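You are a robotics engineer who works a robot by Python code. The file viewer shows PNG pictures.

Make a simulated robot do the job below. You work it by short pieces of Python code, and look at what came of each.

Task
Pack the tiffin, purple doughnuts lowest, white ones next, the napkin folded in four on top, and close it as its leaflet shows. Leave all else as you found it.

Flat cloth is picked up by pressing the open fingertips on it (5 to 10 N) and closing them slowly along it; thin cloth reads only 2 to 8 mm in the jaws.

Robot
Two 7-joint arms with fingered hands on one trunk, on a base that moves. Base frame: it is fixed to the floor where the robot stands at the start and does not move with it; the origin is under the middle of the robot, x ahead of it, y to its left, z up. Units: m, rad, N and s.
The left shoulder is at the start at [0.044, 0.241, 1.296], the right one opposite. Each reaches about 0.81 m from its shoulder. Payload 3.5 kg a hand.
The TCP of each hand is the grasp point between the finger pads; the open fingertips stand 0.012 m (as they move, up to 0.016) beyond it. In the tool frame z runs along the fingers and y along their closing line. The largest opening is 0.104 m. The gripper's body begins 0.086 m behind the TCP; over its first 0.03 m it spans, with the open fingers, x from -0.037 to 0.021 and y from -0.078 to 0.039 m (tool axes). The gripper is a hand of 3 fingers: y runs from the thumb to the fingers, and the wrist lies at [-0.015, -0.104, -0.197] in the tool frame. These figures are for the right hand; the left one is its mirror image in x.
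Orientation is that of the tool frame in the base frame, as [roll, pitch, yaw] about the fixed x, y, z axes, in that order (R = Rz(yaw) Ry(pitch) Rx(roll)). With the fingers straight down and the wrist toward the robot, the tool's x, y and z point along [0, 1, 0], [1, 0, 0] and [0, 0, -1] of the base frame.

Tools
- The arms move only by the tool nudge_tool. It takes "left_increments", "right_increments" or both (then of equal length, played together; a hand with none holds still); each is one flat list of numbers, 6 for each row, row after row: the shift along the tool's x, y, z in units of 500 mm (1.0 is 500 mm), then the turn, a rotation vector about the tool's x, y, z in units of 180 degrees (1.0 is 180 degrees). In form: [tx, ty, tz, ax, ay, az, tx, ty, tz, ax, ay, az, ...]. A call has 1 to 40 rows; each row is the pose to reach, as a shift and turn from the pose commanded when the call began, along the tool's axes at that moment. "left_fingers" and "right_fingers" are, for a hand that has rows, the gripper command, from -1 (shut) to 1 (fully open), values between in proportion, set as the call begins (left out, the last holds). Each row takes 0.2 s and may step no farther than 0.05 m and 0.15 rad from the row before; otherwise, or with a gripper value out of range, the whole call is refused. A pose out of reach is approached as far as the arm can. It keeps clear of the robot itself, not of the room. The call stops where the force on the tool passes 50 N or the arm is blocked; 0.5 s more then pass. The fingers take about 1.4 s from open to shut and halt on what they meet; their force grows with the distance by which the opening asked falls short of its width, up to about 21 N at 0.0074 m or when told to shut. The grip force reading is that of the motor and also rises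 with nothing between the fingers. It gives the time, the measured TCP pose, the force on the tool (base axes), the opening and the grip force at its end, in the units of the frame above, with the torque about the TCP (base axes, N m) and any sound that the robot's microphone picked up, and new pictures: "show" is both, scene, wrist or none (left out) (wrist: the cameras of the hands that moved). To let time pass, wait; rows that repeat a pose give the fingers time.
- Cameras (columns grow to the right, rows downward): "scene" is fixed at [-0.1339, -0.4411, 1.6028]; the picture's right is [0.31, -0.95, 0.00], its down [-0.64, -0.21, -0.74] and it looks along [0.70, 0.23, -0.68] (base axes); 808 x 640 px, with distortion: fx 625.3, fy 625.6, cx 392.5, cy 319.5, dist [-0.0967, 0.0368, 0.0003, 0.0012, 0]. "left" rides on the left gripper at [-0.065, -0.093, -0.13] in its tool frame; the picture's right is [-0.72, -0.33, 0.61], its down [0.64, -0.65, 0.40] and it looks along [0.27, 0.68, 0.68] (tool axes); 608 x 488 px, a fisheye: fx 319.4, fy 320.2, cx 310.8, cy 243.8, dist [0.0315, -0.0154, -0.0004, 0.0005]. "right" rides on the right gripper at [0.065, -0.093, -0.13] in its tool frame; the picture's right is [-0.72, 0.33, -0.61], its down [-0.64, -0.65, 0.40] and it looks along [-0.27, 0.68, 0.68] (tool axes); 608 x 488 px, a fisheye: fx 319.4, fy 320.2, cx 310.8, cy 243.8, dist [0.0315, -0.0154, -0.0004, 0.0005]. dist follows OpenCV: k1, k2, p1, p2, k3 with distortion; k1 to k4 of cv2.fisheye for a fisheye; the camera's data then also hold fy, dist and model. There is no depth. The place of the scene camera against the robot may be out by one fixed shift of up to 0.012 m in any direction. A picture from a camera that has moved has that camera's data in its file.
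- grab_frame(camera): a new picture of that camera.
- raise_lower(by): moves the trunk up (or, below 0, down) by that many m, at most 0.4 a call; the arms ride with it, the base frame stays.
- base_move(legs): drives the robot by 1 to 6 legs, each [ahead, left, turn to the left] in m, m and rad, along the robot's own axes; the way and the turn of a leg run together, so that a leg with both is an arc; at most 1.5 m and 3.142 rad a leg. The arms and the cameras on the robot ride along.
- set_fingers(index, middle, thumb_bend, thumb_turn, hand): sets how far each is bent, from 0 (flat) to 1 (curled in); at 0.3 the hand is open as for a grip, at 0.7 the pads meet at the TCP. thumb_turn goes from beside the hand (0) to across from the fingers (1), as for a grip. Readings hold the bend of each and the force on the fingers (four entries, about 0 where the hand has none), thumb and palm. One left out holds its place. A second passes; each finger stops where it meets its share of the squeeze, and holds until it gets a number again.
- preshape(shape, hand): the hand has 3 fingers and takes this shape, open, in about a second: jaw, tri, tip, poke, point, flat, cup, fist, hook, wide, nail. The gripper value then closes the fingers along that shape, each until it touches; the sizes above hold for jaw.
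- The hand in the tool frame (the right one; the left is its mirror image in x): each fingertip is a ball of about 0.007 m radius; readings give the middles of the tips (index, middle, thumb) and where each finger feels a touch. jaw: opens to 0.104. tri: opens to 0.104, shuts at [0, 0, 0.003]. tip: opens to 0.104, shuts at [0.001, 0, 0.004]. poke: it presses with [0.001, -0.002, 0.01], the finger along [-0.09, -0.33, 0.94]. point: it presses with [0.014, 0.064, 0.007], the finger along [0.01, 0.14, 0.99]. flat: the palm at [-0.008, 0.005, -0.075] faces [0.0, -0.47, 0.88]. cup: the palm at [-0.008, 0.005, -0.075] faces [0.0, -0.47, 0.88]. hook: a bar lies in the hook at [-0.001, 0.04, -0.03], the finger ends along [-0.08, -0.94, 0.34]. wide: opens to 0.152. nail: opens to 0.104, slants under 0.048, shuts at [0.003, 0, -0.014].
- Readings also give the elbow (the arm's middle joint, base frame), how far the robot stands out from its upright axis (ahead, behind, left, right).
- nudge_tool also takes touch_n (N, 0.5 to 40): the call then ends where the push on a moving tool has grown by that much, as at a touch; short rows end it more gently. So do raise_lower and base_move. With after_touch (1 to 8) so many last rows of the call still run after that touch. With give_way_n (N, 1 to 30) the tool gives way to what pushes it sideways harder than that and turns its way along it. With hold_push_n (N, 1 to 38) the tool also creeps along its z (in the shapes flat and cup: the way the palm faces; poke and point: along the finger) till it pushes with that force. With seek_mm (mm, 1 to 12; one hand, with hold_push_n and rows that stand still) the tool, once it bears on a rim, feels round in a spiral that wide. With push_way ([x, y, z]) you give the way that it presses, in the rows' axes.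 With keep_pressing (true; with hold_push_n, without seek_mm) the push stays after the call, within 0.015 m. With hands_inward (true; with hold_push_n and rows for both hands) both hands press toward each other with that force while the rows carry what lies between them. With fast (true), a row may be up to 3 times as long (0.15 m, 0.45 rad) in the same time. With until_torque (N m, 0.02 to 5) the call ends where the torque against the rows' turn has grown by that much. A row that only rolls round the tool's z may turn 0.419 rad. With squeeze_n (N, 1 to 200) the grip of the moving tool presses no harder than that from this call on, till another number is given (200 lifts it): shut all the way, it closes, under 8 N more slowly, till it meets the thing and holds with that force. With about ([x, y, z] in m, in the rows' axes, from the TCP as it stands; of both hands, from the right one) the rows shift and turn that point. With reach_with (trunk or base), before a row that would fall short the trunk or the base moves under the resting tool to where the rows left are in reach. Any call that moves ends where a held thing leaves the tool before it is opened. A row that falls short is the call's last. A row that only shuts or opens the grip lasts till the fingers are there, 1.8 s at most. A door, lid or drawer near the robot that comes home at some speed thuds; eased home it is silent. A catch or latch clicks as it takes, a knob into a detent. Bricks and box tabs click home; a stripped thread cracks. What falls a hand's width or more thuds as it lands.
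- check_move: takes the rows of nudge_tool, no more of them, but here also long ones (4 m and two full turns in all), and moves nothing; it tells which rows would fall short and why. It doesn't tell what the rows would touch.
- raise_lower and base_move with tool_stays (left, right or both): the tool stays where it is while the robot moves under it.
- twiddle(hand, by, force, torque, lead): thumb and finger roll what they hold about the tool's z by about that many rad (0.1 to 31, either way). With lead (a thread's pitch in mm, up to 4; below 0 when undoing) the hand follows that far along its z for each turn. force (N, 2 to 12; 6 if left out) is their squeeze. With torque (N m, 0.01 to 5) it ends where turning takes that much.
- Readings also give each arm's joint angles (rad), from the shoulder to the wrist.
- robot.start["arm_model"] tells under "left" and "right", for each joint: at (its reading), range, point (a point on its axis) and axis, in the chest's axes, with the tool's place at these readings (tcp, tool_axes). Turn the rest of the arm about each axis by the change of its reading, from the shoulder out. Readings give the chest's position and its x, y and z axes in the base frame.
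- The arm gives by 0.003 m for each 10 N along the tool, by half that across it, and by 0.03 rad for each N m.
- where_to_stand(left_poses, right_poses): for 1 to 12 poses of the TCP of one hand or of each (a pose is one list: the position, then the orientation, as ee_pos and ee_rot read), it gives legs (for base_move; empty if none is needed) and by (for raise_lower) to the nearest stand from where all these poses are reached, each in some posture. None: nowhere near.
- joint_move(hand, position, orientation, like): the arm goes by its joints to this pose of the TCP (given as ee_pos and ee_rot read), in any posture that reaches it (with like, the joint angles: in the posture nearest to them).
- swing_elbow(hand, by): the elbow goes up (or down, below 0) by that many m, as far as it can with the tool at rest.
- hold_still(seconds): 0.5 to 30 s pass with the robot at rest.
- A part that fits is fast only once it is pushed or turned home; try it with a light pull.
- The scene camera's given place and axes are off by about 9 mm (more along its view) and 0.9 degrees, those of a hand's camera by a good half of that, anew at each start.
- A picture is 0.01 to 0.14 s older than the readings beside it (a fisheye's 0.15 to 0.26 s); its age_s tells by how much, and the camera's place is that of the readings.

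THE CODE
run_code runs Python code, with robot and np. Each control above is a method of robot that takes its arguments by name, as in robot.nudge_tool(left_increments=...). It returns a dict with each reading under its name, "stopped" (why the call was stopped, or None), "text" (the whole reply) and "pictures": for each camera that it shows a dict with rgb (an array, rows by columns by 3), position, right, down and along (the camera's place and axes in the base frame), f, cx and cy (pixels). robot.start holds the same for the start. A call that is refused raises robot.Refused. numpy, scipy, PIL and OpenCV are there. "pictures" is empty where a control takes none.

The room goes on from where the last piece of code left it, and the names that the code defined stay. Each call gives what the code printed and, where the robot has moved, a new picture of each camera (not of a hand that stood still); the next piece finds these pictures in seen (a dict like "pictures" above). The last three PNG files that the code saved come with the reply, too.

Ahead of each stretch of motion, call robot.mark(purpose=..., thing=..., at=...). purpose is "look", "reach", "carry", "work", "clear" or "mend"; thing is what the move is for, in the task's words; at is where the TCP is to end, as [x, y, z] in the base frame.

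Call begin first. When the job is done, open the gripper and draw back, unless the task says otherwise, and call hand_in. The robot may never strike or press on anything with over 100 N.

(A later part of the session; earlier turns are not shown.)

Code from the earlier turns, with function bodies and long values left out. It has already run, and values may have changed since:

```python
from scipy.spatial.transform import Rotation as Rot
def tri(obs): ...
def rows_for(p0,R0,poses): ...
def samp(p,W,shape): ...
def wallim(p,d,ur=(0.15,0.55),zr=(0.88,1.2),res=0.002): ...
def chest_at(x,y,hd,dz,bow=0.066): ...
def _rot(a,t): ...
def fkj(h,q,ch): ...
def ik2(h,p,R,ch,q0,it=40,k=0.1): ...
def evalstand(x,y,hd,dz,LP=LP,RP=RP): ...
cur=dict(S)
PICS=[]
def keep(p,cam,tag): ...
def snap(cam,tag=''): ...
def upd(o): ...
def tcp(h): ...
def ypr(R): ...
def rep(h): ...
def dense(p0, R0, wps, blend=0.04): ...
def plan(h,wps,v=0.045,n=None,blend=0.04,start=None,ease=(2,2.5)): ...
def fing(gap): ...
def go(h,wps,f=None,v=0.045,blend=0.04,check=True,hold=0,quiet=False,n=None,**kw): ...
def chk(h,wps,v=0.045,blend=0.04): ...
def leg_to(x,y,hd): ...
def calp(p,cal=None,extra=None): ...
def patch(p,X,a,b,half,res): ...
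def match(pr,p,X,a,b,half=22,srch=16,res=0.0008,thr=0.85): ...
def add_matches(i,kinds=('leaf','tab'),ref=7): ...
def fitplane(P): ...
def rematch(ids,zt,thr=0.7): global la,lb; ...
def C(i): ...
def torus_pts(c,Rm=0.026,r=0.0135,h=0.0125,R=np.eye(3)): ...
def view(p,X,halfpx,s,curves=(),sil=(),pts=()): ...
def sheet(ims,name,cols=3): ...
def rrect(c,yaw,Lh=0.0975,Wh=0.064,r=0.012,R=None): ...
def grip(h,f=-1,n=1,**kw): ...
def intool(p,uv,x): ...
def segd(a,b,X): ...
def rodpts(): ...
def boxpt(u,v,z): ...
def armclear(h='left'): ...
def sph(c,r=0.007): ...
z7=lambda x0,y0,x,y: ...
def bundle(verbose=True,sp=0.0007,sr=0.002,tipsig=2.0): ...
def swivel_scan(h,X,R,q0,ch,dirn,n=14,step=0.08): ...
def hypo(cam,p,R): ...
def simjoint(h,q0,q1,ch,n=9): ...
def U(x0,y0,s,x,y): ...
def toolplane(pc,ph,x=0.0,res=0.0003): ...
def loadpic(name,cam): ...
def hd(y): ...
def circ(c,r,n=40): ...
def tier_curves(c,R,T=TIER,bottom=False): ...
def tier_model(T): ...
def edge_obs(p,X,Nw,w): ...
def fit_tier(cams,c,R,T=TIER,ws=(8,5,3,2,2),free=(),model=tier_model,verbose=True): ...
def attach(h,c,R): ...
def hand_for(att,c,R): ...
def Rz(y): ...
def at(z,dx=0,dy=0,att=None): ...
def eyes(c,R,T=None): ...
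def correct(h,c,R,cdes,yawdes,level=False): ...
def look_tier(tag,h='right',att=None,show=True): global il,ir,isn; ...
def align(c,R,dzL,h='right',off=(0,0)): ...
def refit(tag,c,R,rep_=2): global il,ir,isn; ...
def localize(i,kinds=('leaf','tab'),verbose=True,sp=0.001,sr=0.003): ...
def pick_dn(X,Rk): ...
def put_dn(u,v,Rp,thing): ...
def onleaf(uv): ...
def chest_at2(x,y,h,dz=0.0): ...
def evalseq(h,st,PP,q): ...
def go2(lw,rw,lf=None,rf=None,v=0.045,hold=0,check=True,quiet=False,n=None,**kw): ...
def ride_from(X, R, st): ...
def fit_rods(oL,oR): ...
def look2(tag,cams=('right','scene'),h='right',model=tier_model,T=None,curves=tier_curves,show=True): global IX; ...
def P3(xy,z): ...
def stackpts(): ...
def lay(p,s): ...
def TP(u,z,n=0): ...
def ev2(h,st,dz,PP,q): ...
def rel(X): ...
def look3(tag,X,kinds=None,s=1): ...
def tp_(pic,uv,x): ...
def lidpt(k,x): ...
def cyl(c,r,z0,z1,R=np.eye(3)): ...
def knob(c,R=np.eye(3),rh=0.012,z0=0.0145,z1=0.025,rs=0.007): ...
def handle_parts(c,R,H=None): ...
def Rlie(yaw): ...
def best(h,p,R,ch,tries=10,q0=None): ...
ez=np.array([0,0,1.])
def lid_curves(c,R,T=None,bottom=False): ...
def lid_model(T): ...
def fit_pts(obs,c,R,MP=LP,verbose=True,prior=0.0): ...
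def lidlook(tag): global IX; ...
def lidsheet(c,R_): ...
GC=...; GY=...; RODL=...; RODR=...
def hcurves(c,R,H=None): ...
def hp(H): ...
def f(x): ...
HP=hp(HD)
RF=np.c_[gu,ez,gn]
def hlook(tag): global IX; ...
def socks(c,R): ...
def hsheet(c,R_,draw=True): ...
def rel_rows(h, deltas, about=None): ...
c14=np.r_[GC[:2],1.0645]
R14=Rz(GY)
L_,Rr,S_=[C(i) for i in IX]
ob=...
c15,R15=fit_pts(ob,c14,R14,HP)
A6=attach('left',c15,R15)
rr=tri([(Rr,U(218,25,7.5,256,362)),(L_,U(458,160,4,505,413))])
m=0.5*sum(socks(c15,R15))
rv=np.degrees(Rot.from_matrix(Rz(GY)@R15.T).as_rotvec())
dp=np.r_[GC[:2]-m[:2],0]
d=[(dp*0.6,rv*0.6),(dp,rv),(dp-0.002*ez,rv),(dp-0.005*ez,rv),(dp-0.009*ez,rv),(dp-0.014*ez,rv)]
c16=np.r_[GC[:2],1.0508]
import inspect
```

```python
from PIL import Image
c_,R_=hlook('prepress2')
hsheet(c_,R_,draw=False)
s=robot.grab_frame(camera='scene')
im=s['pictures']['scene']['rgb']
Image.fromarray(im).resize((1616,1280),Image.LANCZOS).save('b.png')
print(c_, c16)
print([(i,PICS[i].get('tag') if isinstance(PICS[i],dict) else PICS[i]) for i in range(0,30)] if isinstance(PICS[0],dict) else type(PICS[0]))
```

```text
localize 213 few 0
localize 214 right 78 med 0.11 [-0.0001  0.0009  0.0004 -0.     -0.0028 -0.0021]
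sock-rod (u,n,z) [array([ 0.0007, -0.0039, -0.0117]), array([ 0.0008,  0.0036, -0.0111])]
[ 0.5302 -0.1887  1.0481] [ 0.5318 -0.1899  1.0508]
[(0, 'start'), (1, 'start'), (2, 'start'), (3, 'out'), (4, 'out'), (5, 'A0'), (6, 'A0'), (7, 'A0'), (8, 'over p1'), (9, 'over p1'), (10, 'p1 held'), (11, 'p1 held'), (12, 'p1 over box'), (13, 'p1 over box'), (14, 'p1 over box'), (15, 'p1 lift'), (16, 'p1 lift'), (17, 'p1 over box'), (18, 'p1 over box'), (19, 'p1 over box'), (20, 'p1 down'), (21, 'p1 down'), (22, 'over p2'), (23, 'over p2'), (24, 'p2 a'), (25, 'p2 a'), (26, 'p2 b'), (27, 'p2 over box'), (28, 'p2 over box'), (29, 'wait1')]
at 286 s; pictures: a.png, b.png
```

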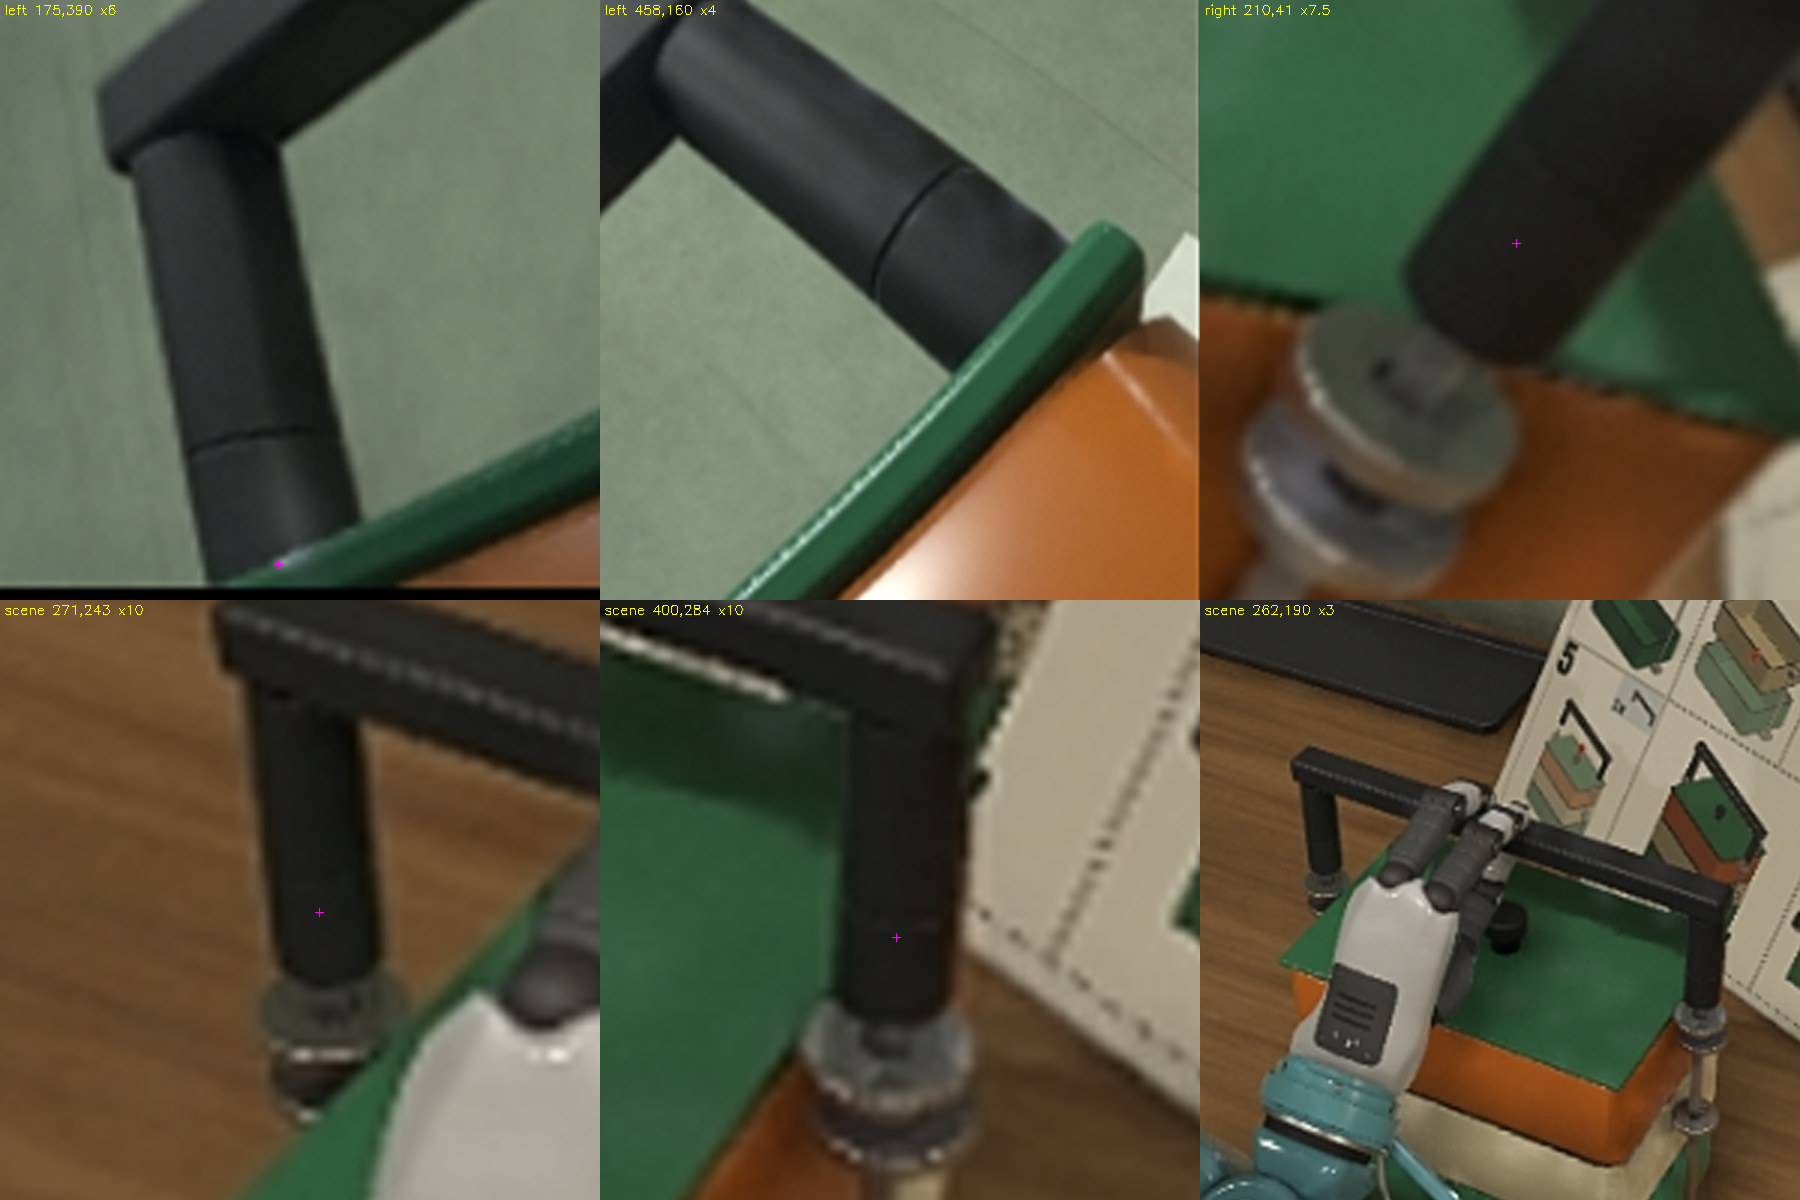

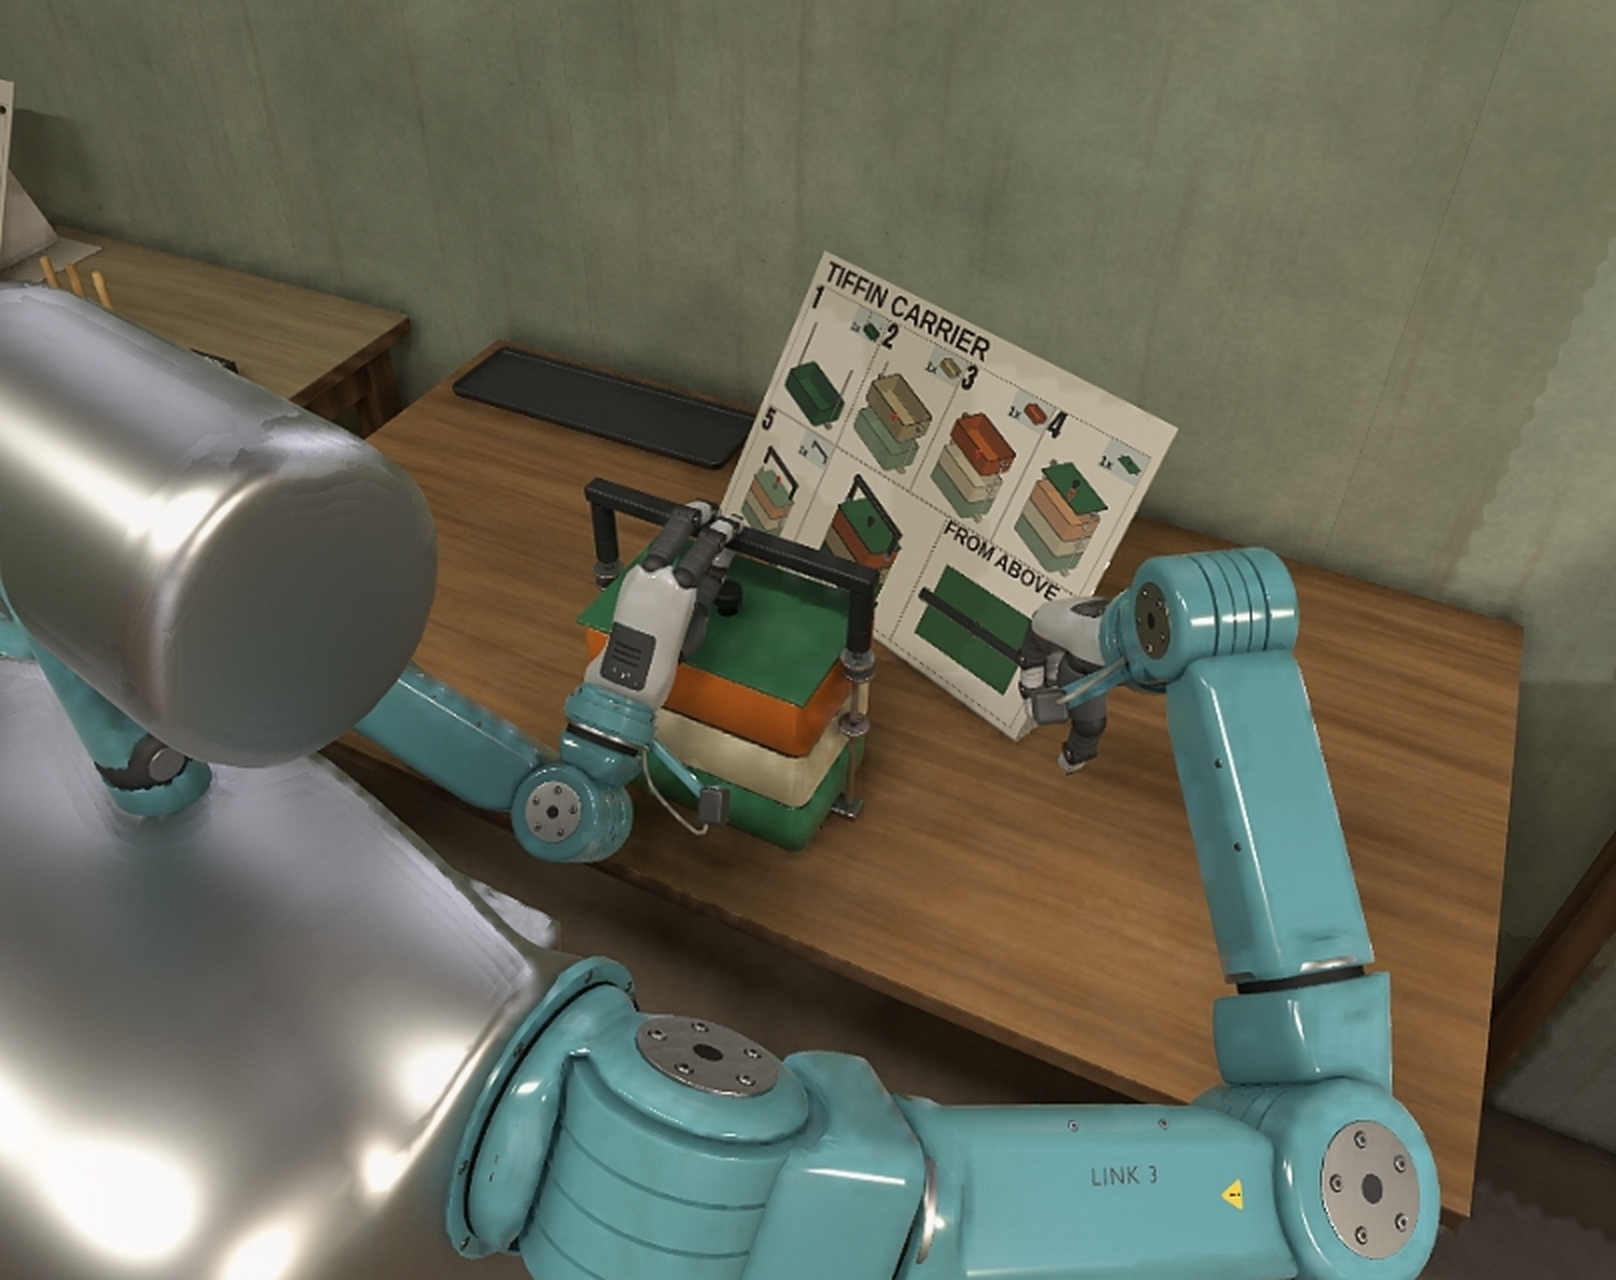

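```python
robot.mark(purpose='work',thing='handle pressed home on the rods',at=[0.5255,-0.190,1.030])
zs=[0.004,0.008,0.012,0.015,0.018,0.021,0.023,0.025,0.027,0.029,0.031,0.033,0.035]
rows=rel_rows('left',[(-z*ez,np.zeros(3)) for z in zs])
o=robot.nudge_tool(left_increments=rows,touch_n=27)
upd(o); rep('left'); print(o['text'])
c_,R_=hlook('press2')
hsheet(c_,R_,draw=False)
```

```text
left t=289.4 stop: stopped in row 13 (left hand): the force on the tool changed by as much as was asked; the commanded pose now lies on the row's line, as far along as the tool got | p [ 0.5243 -0.1913  1.0351] ypr [-156.     85.51  148.42] F [-1.7, 2.2, 8.0] M [-0.02, -0.04, -0.01] gap 0.007 grip 12.4 ff [10.8, 9.0, 0.0, 0.0, 11.2, 0.1] elbow [0.3646, 0.1278, 0.9741] q [ 1.11  0.25 -1.68  1.74  1.78  1.66 -1.53]
    ["left joints allow a turn about the tool's z of: [1.571, -1.92]", 'heard: snap', "stopped in row 13 (left hand): the force on the tool changed by as much as was asked; the commanded pose now lies on the row's line, as far along as the tool got"]
time: 289.4
left_ee_pos: [0.5243, -0.1913, 1.0351]
left_ee_rot: [1.504, -0.041, 1.44]
left_contact_force: [-1.7, 2.2, 8.0]
left_moment: [-0.02, -0.04, -0.01]
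left_finger_gap: 0.007
left_grip_force: 12.4
left_shape: jaw
left_bend: [0.61, 0.61, 0.65, 1.0]
left_finger forces: [10.8, 9.0, 0.0, 0.0, 11.2, 0.1]
left_fingertips: [[-0.0072, 0.0174, 0.0061], [0.011, 0.0161, 0.007], [0.0001, -0.0069, 0.001]]
left_touch: [[-0.0062, 0.0125, 0.0048], [0.0109, 0.0116, 0.0064], [-0.0005, -0.0019, 0.0026]]
left_joint angles: [1.108, 0.246, -1.681, 1.74, 1.778, 1.663, -1.531]
left_elbow: [0.3646, 0.1278, 0.9741]
right_ee_pos: [0.4769, -0.4516, 0.986]
right_ee_rot: [3.13, 0.005, 2.097]
right_contact_force: [0.2, -0.4, -1.0]
right_moment: [-0.04, 0.02, 0.0]
right_finger_gap: 0.0355
right_grip_force: 0.1
right_shape: wide
right_bend: [0.56, 0.56, 0.57, 1.0]
right_finger forces: [0.0, 0.0, 0.0, 0.0, 0.0, 0.1]
right_fingertips: [[0.0057, 0.0254, 0.0048], [-0.0114, 0.025, 0.0039], [0.0001, -0.0258, 0.0027]]
right_joint angles: [1.052, 0.916, -0.531, 1.866, 1.299, -1.447, -0.042]
right_elbow: [0.1629, -0.6069, 1.0499]
left joints allow a turn about the tool's z of: [1.571, -1.92]
trunk travel left (down, up): [-0.251, 0.503]
robot x, y, heading: [-0.0006, -0.0995, -0.175]
stands out: [0.589, 0.24, 0.34, 0.548]
chest position: [0.06, -0.1097, 1.1553]
chest axes: [[0.9707, -0.17, -0.1696], [0.1725, 0.985, -0.0001], [0.167, -0.0291, 0.9855]]
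heard: snap
stopped in row 13 (left hand): the force on the tool changed by as much as was asked; the commanded pose now lies on the row's line, as far along as the tool got
localize 216 few 0
localize 217 right 78 med 0.10 [ 0.0004  0.0007 -0.0001 -0.0007 -0.0013 -0.0025]
sock-rod (u,n,z) [array([-0.0011, -0.0041, -0.029 ]), array([-0.0009,  0.0045, -0.0272])]
at 289 s; pictures: scene, left, a.png
```

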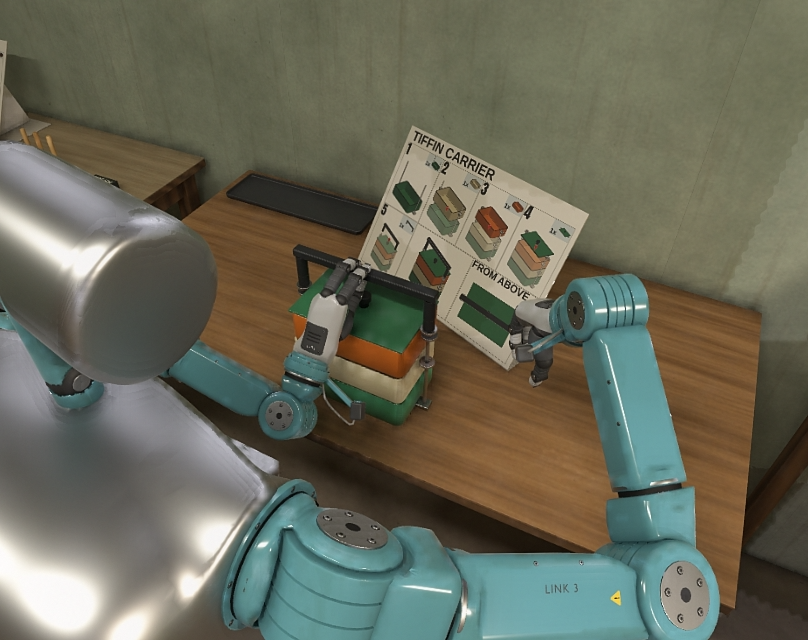

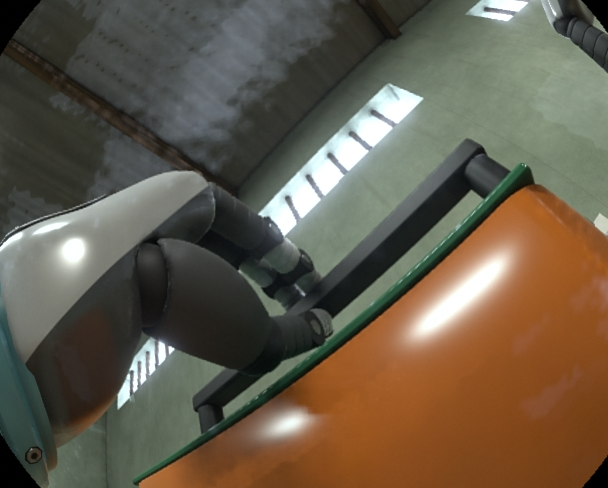

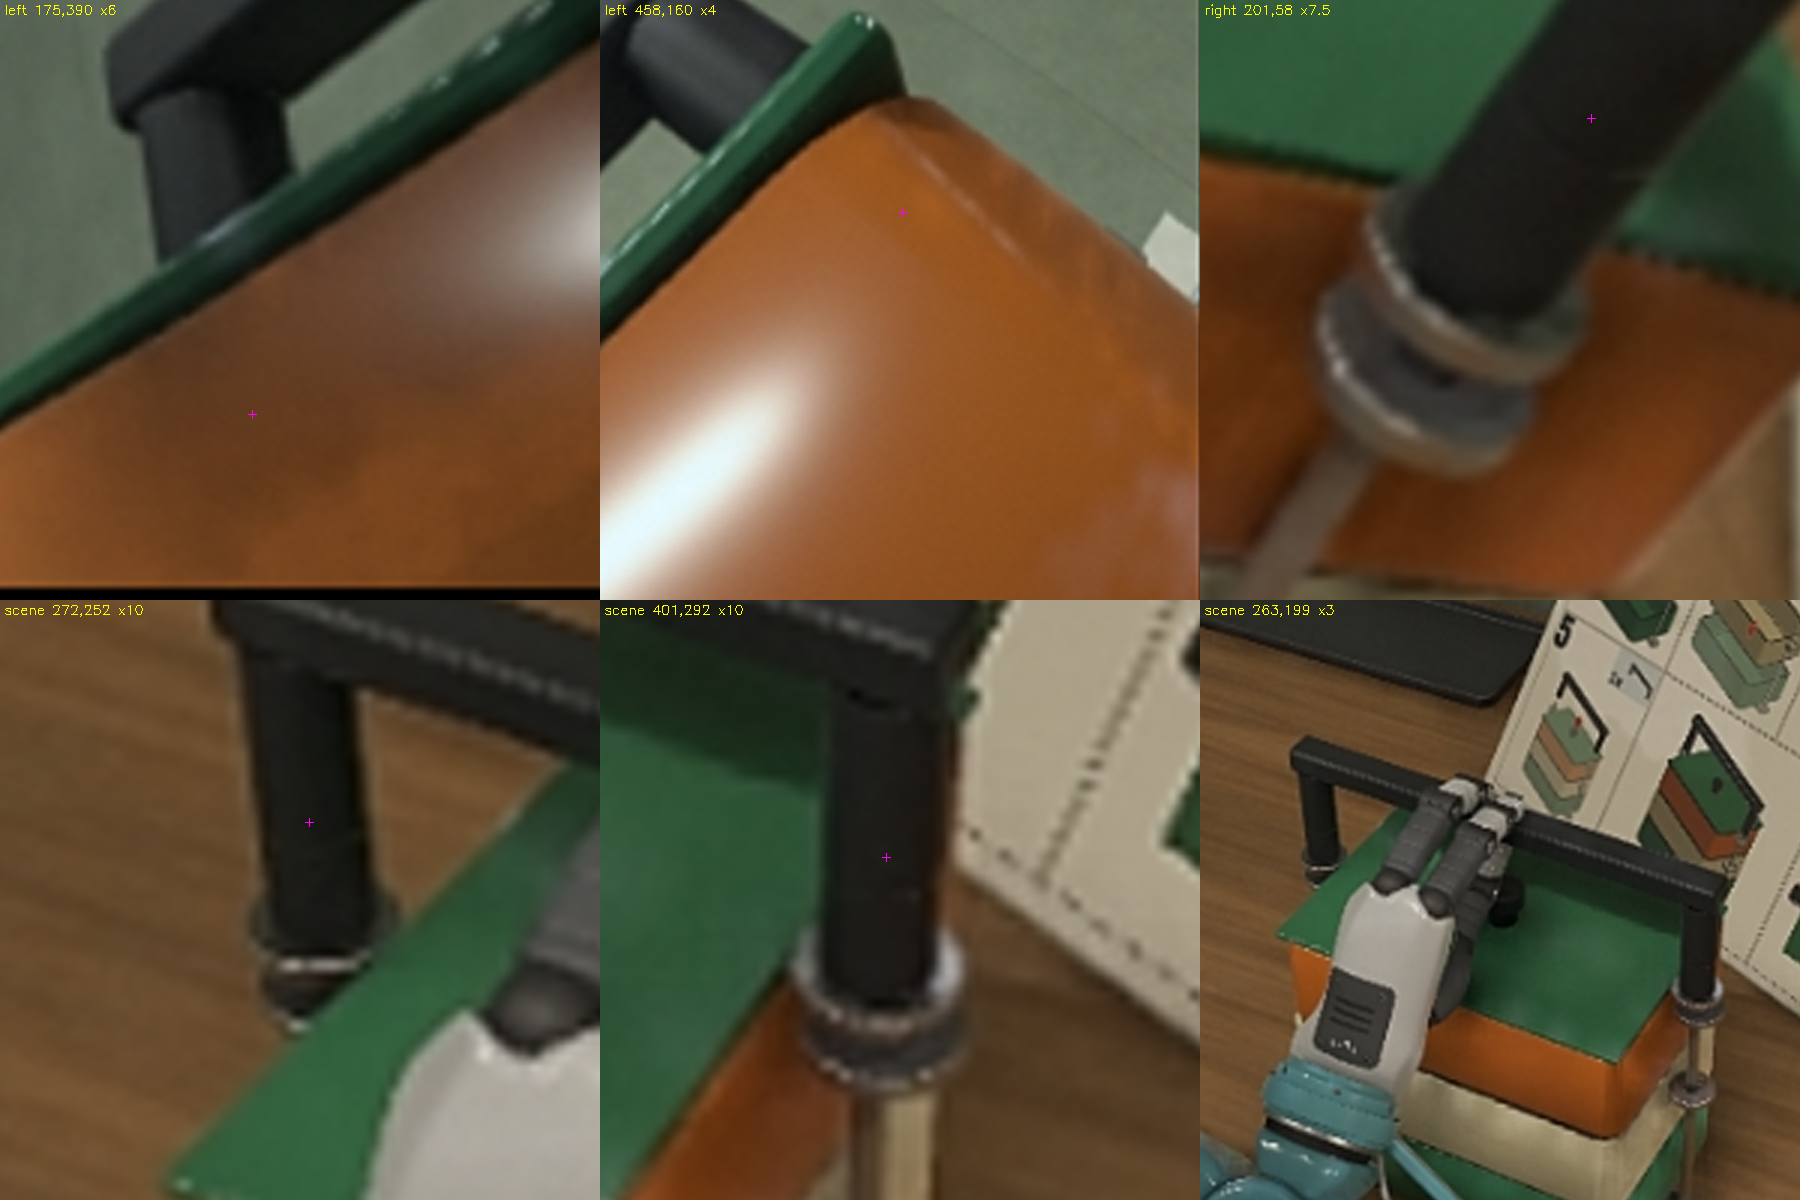

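```python
eL=RODL+[0,0,-0.015]; eR=RODR+[0,0,-0.015]
pan=[]
for ir,isn in((202,203),(217,218)):
    pan+= [view(C(ir),eR,(30,30),10),view(C(isn),eL,(20,20),15),view(C(isn),eR,(20,20),15)]
sheet(pan,'a.png',3)
pan=[]
for ir,isn in((202,203),(217,218)):
    pan+= [view(C(ir),TP(0,1.04),(150,100),3),view(C(isn),RODL+[0,0,0.035],(30,20),15)]
sheet(pan,'b.png',2)
```

```text
at 289 s; pictures: a.png, b.png
```

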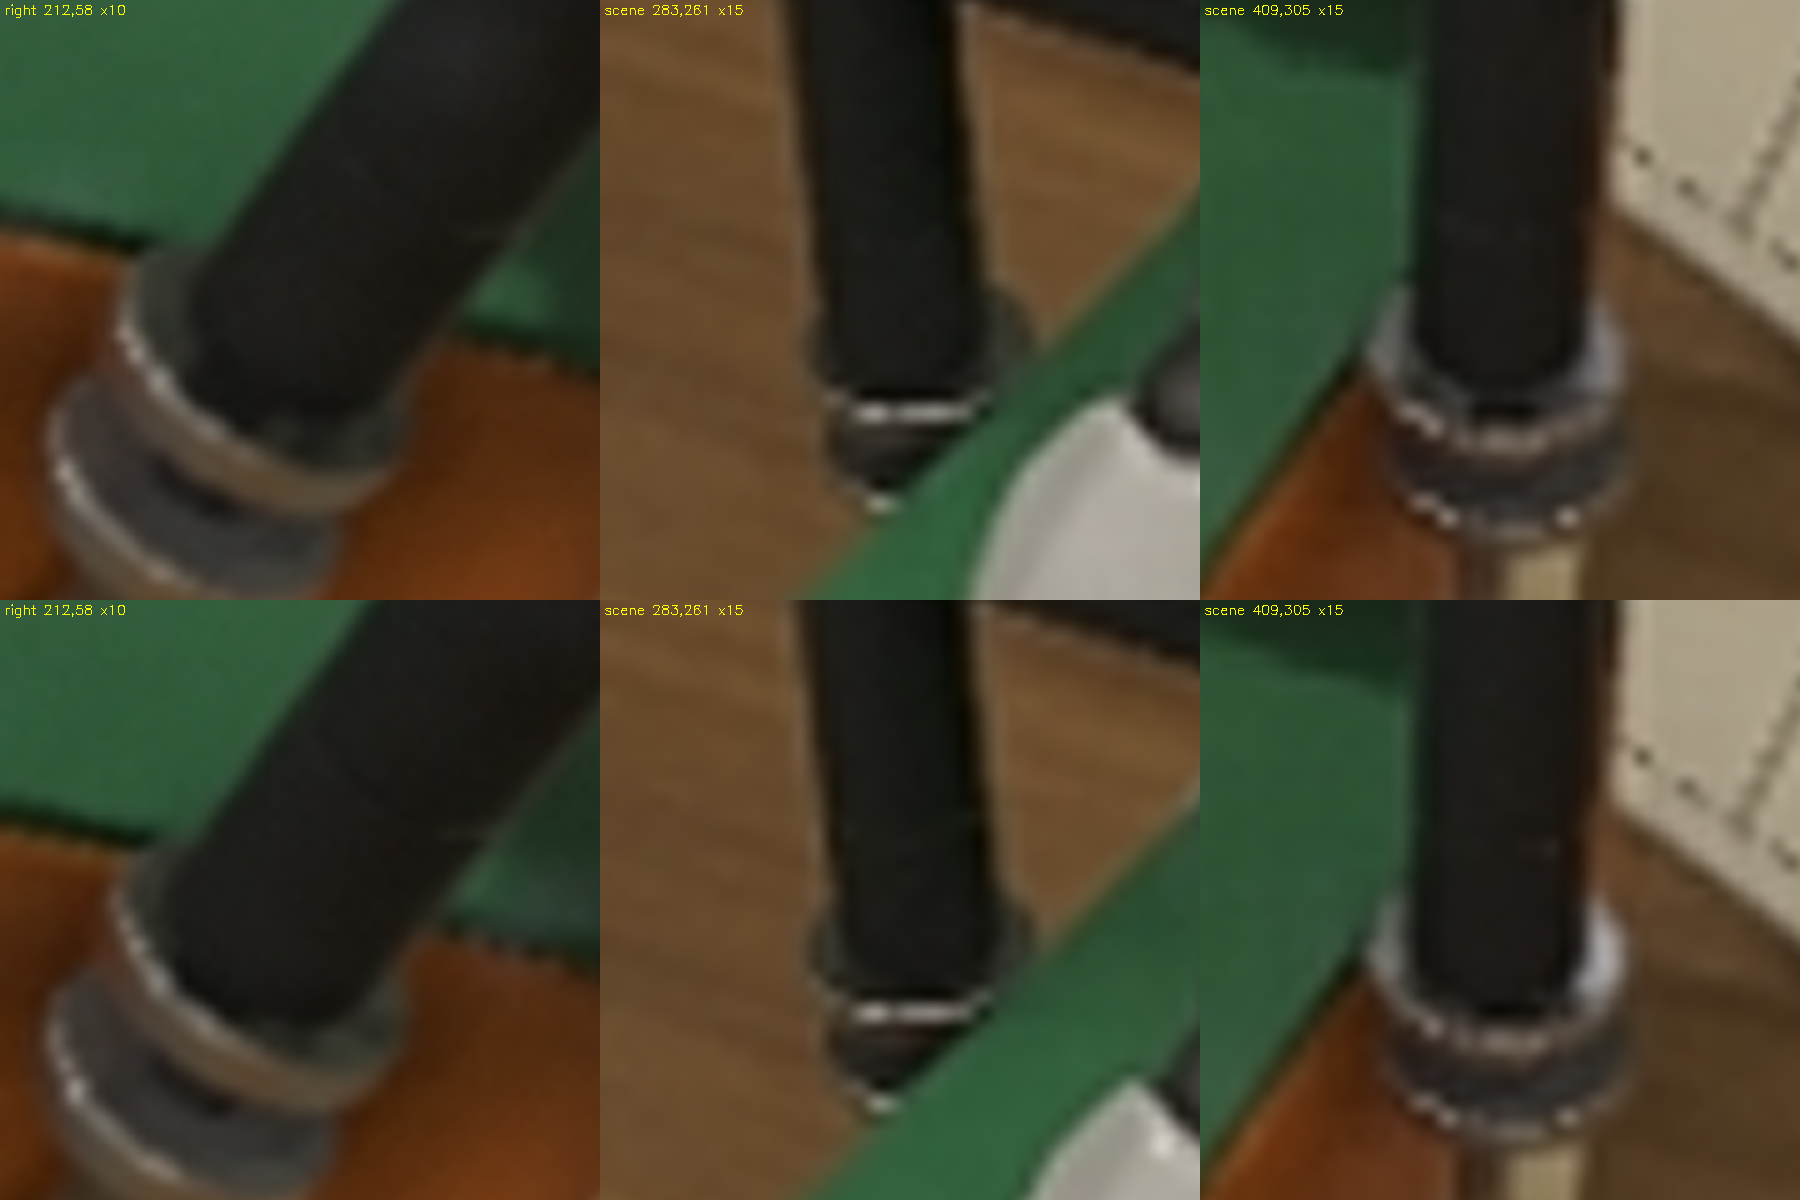

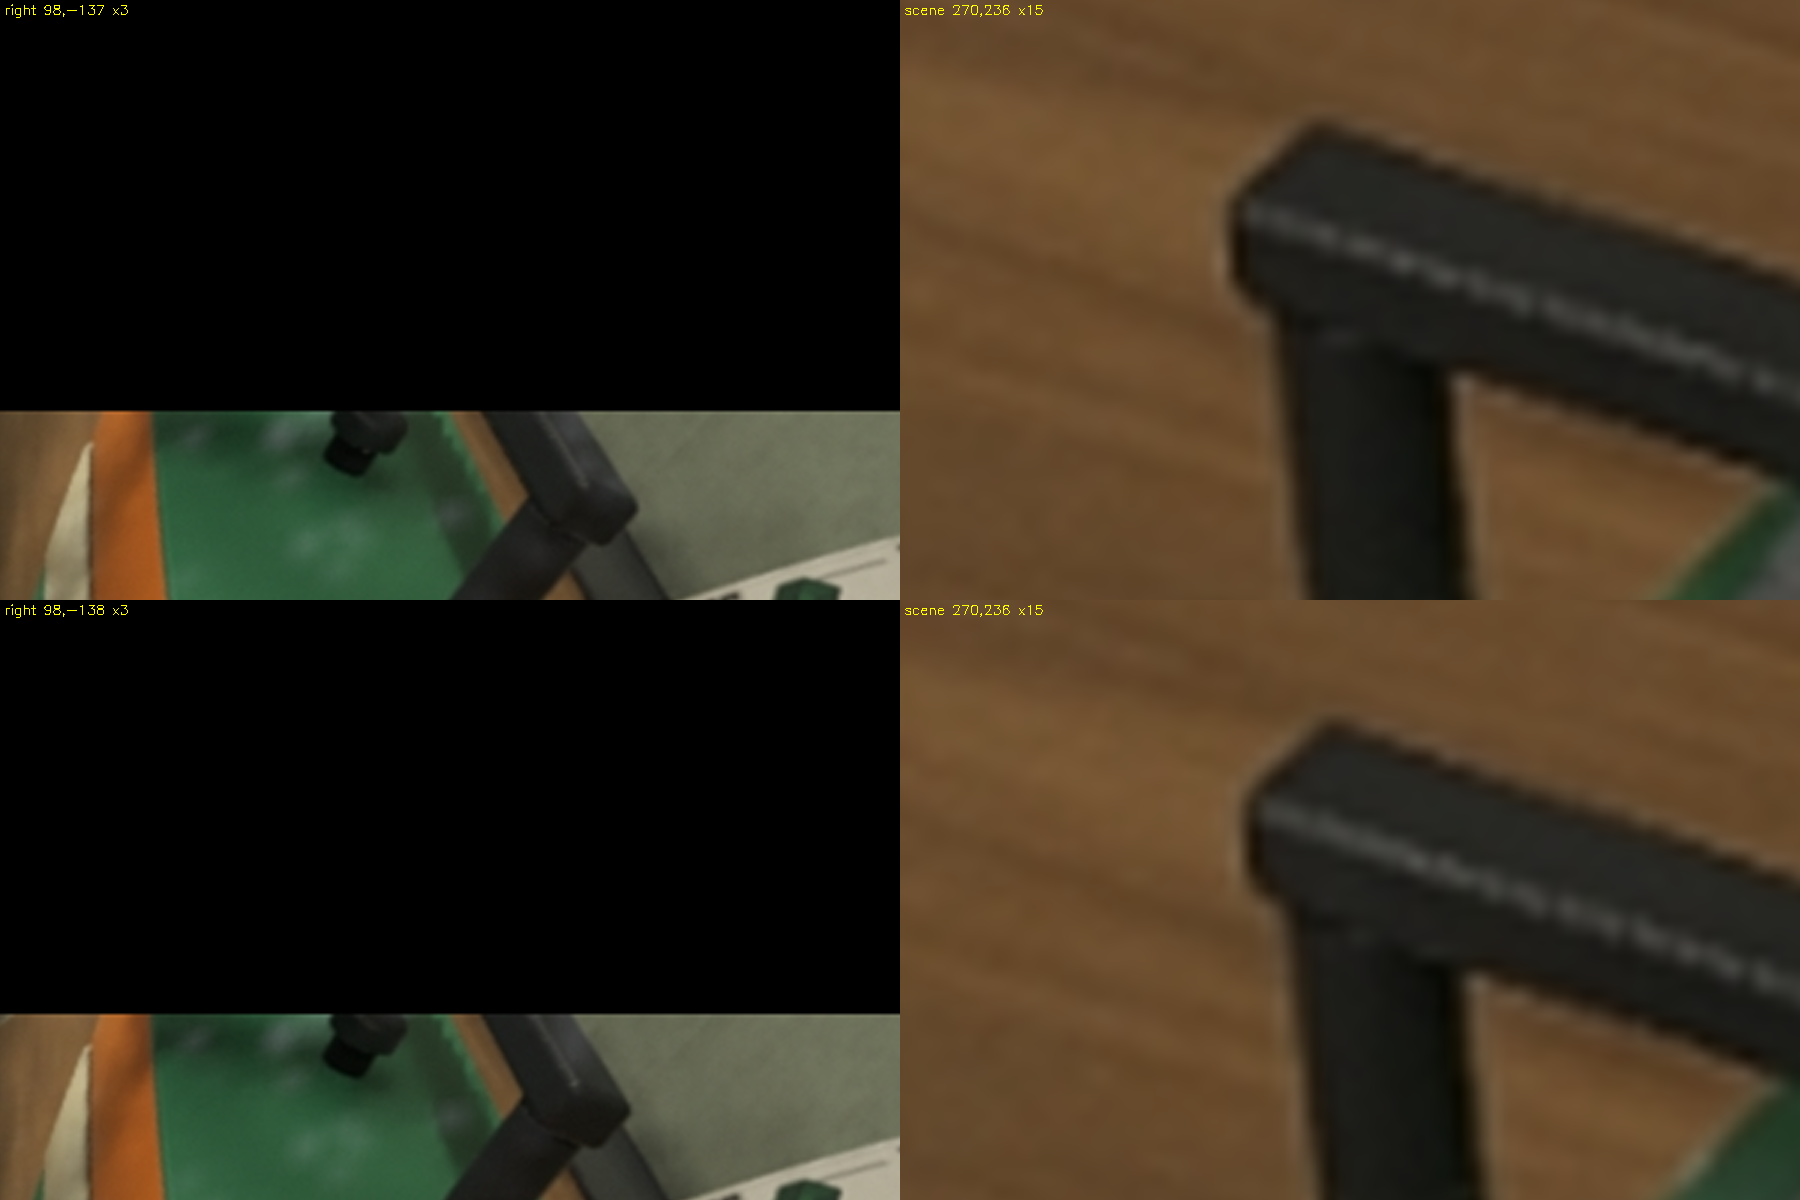

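```python
robot.mark(purpose='work',thing='light pull on the handle to check it holds',at=[0.5243,-0.1913,1.047])
zs=[0.002,0.004,0.006,0.0075,0.009,0.010,0.011,0.012,0.013,0.014]
rows=rel_rows('left',[(z*ez,np.zeros(3)) for z in zs])
o=robot.nudge_tool(left_increments=rows,touch_n=13)
upd(o); rep('left'); print({k:o[k] for k in o if k.startswith('left_f') or k.startswith('left_t') or k.startswith('left_b')})
c_,R_=hlook('pull2')
pan=[]
for ir,isn in((217,218),(IX[1],IX[2])):
    pan+= [view(C(ir),eR,(30,30),10),view(C(isn),eL,(20,20),15),view(C(isn),eR,(20,20),15)]
sheet(pan,'a.png',3)
```

```text
left t=291.7 stop: None | p [ 0.5275 -0.1928  1.0443] ypr [-137.04   86.14  129.42] F [-0.9, -0.7, -10.8] M [0.0, 0.09, -0.02] gap 0.0068 grip 12.4 ff [4.8, 2.2, 0.0, 0.1, 17.4, 0.0] elbow [0.3684, 0.1292, 0.975] q [ 1.12  0.25 -1.66  1.78  1.81  1.64 -1.57]
    ["left joints allow a turn about the tool's z of: [1.571, -1.92]"]
{'left_finger_gap': 0.0068, 'left_bend': [0.67, 0.66, 0.65, 1.0], 'left_finger forces': [4.8, 2.2, 0.0, 0.1, 17.4, 0.0], 'left_fingertips': [[-0.0078, 0.0102, 0.0039], [0.0125, 0.01, 0.0058], [-0.0003, -0.0135, 0.0029]], 'left_touch': [[-0.0074, 0.0051, 0.0043], [0.0112, 0.004, 0.0047], [0.0008, -0.0092, 0.0034]]}
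localize 219 few 0
localize 220 right 79 med 0.11 [ 0.0005  0.0008 -0.0001 -0.0003 -0.0027 -0.0023]
at 292 s; pictures: scene, left, a.png
```

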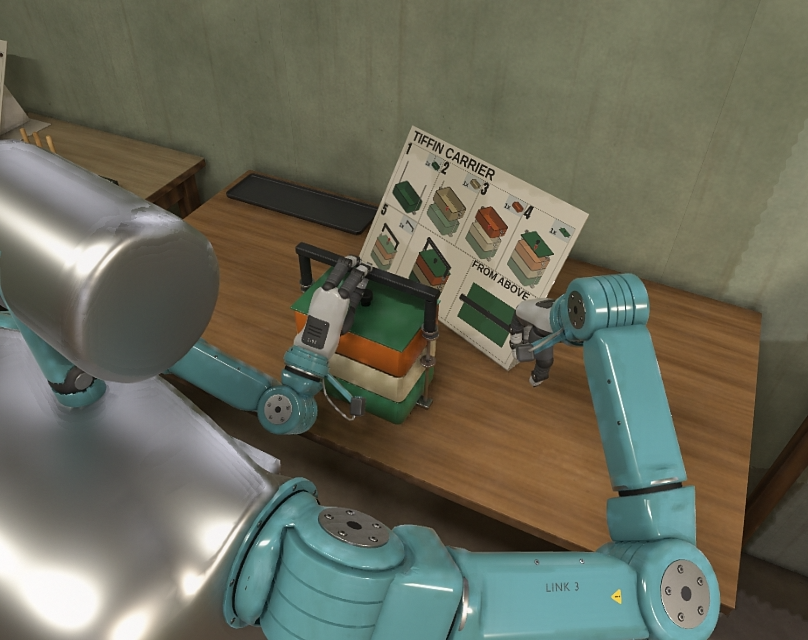

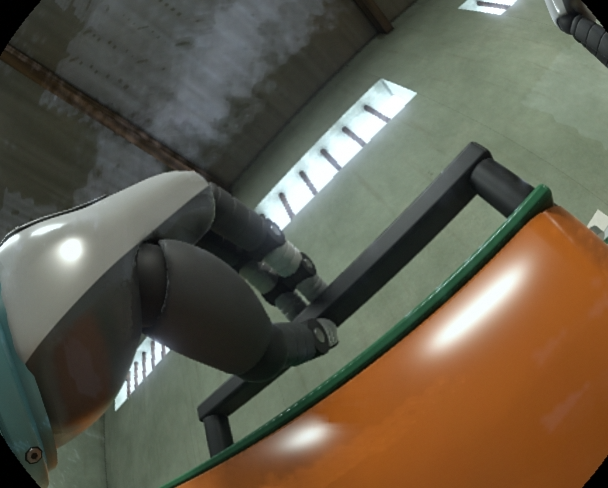

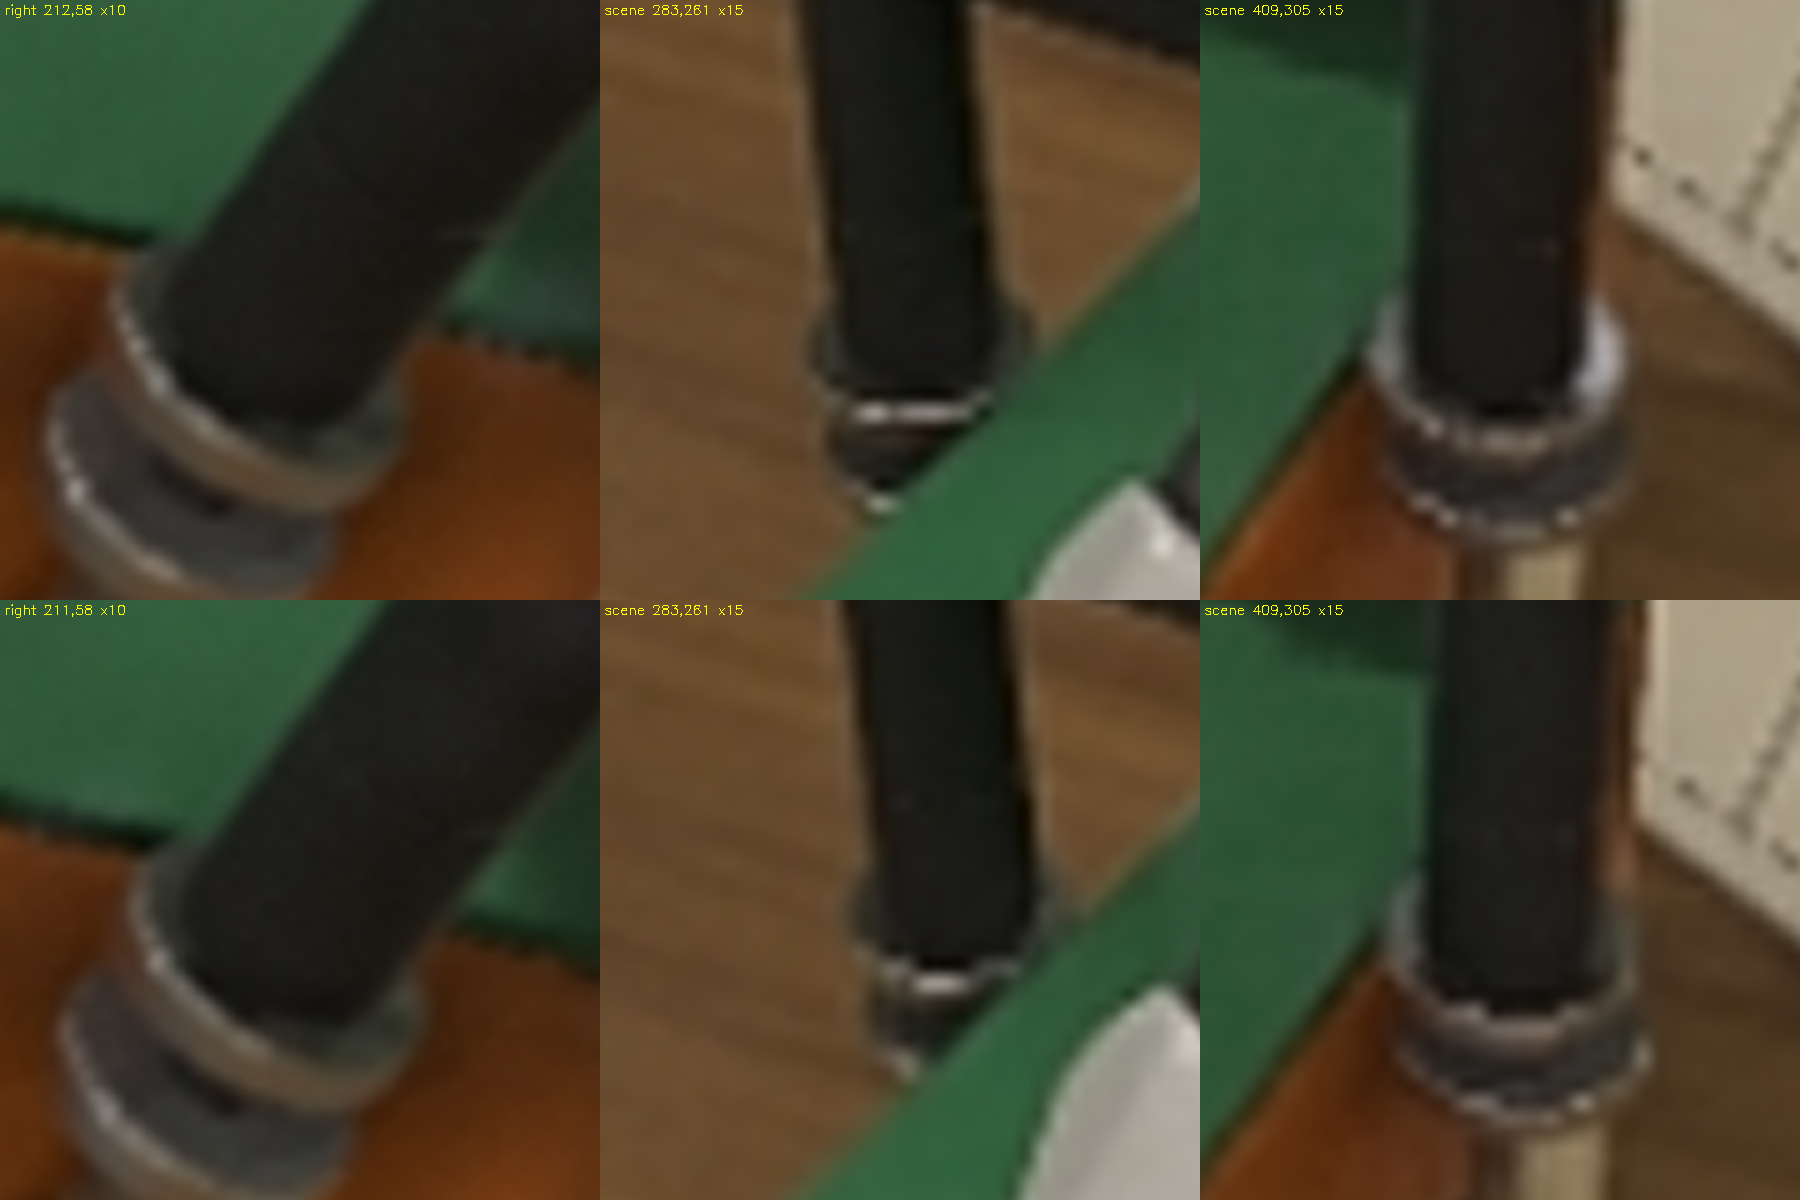

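```python
robot.mark(purpose='work',thing='ease the pull off the handle',at=[0.527,-0.1925,1.0395])
rows=rel_rows('left',[(-z*ez,np.zeros(3)) for z in (0.002,0.004,0.006,0.0075)])
o=robot.nudge_tool(left_increments=rows)
upd(o); rep('left'); print({k:o[k] for k in o if k.startswith('left_f') or k.startswith('left_t') or k.startswith('left_b')})
c_,R_=hlook('unloaded')
pan=[]
for ir,isn in((217,218),(IX[1],IX[2])):
    pan+= [view(C(ir),eR,(30,30),10),view(C(isn),eL,(20,20),15),view(C(isn),eR,(20,20),15)]
sheet(pan,'a.png',3)
```

```text
left t=292.9 stop: None | p [ 0.5265 -0.1917  1.0398] ypr [-145.14   85.99  137.75] F [2.1, 0.1, 1.9] M [-0.02, -0.08, 0.03] gap 0.0058 grip 12.8 ff [8.2, 6.4, 0.1, 0.0, 11.9, 0.1] elbow [0.364, 0.1269, 0.9726] q [ 1.11  0.25 -1.66  1.76  1.79  1.65 -1.55]
    ["left joints allow a turn about the tool's z of: [1.571, -1.92]"]
{'left_finger_gap': 0.0058, 'left_bend': [0.64, 0.63, 0.67, 1.0], 'left_finger forces': [8.2, 6.4, 0.1, 0.0, 11.9, 0.1], 'left_fingertips': [[-0.0072, 0.014, 0.0048], [0.0114, 0.0133, 0.0071], [-0.0008, -0.0099, 0.003]], 'left_touch': [[-0.0073, 0.0085, 0.0052], [0.0108, 0.0082, 0.0071], [0.0, -0.0052, 0.0022]]}
localize 222 few 0
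localize 223 right 77 med 0.13 [-0.      0.0006  0.0001 -0.0019 -0.0007 -0.0026]
at 293 s; pictures: scene, left, a.png
```

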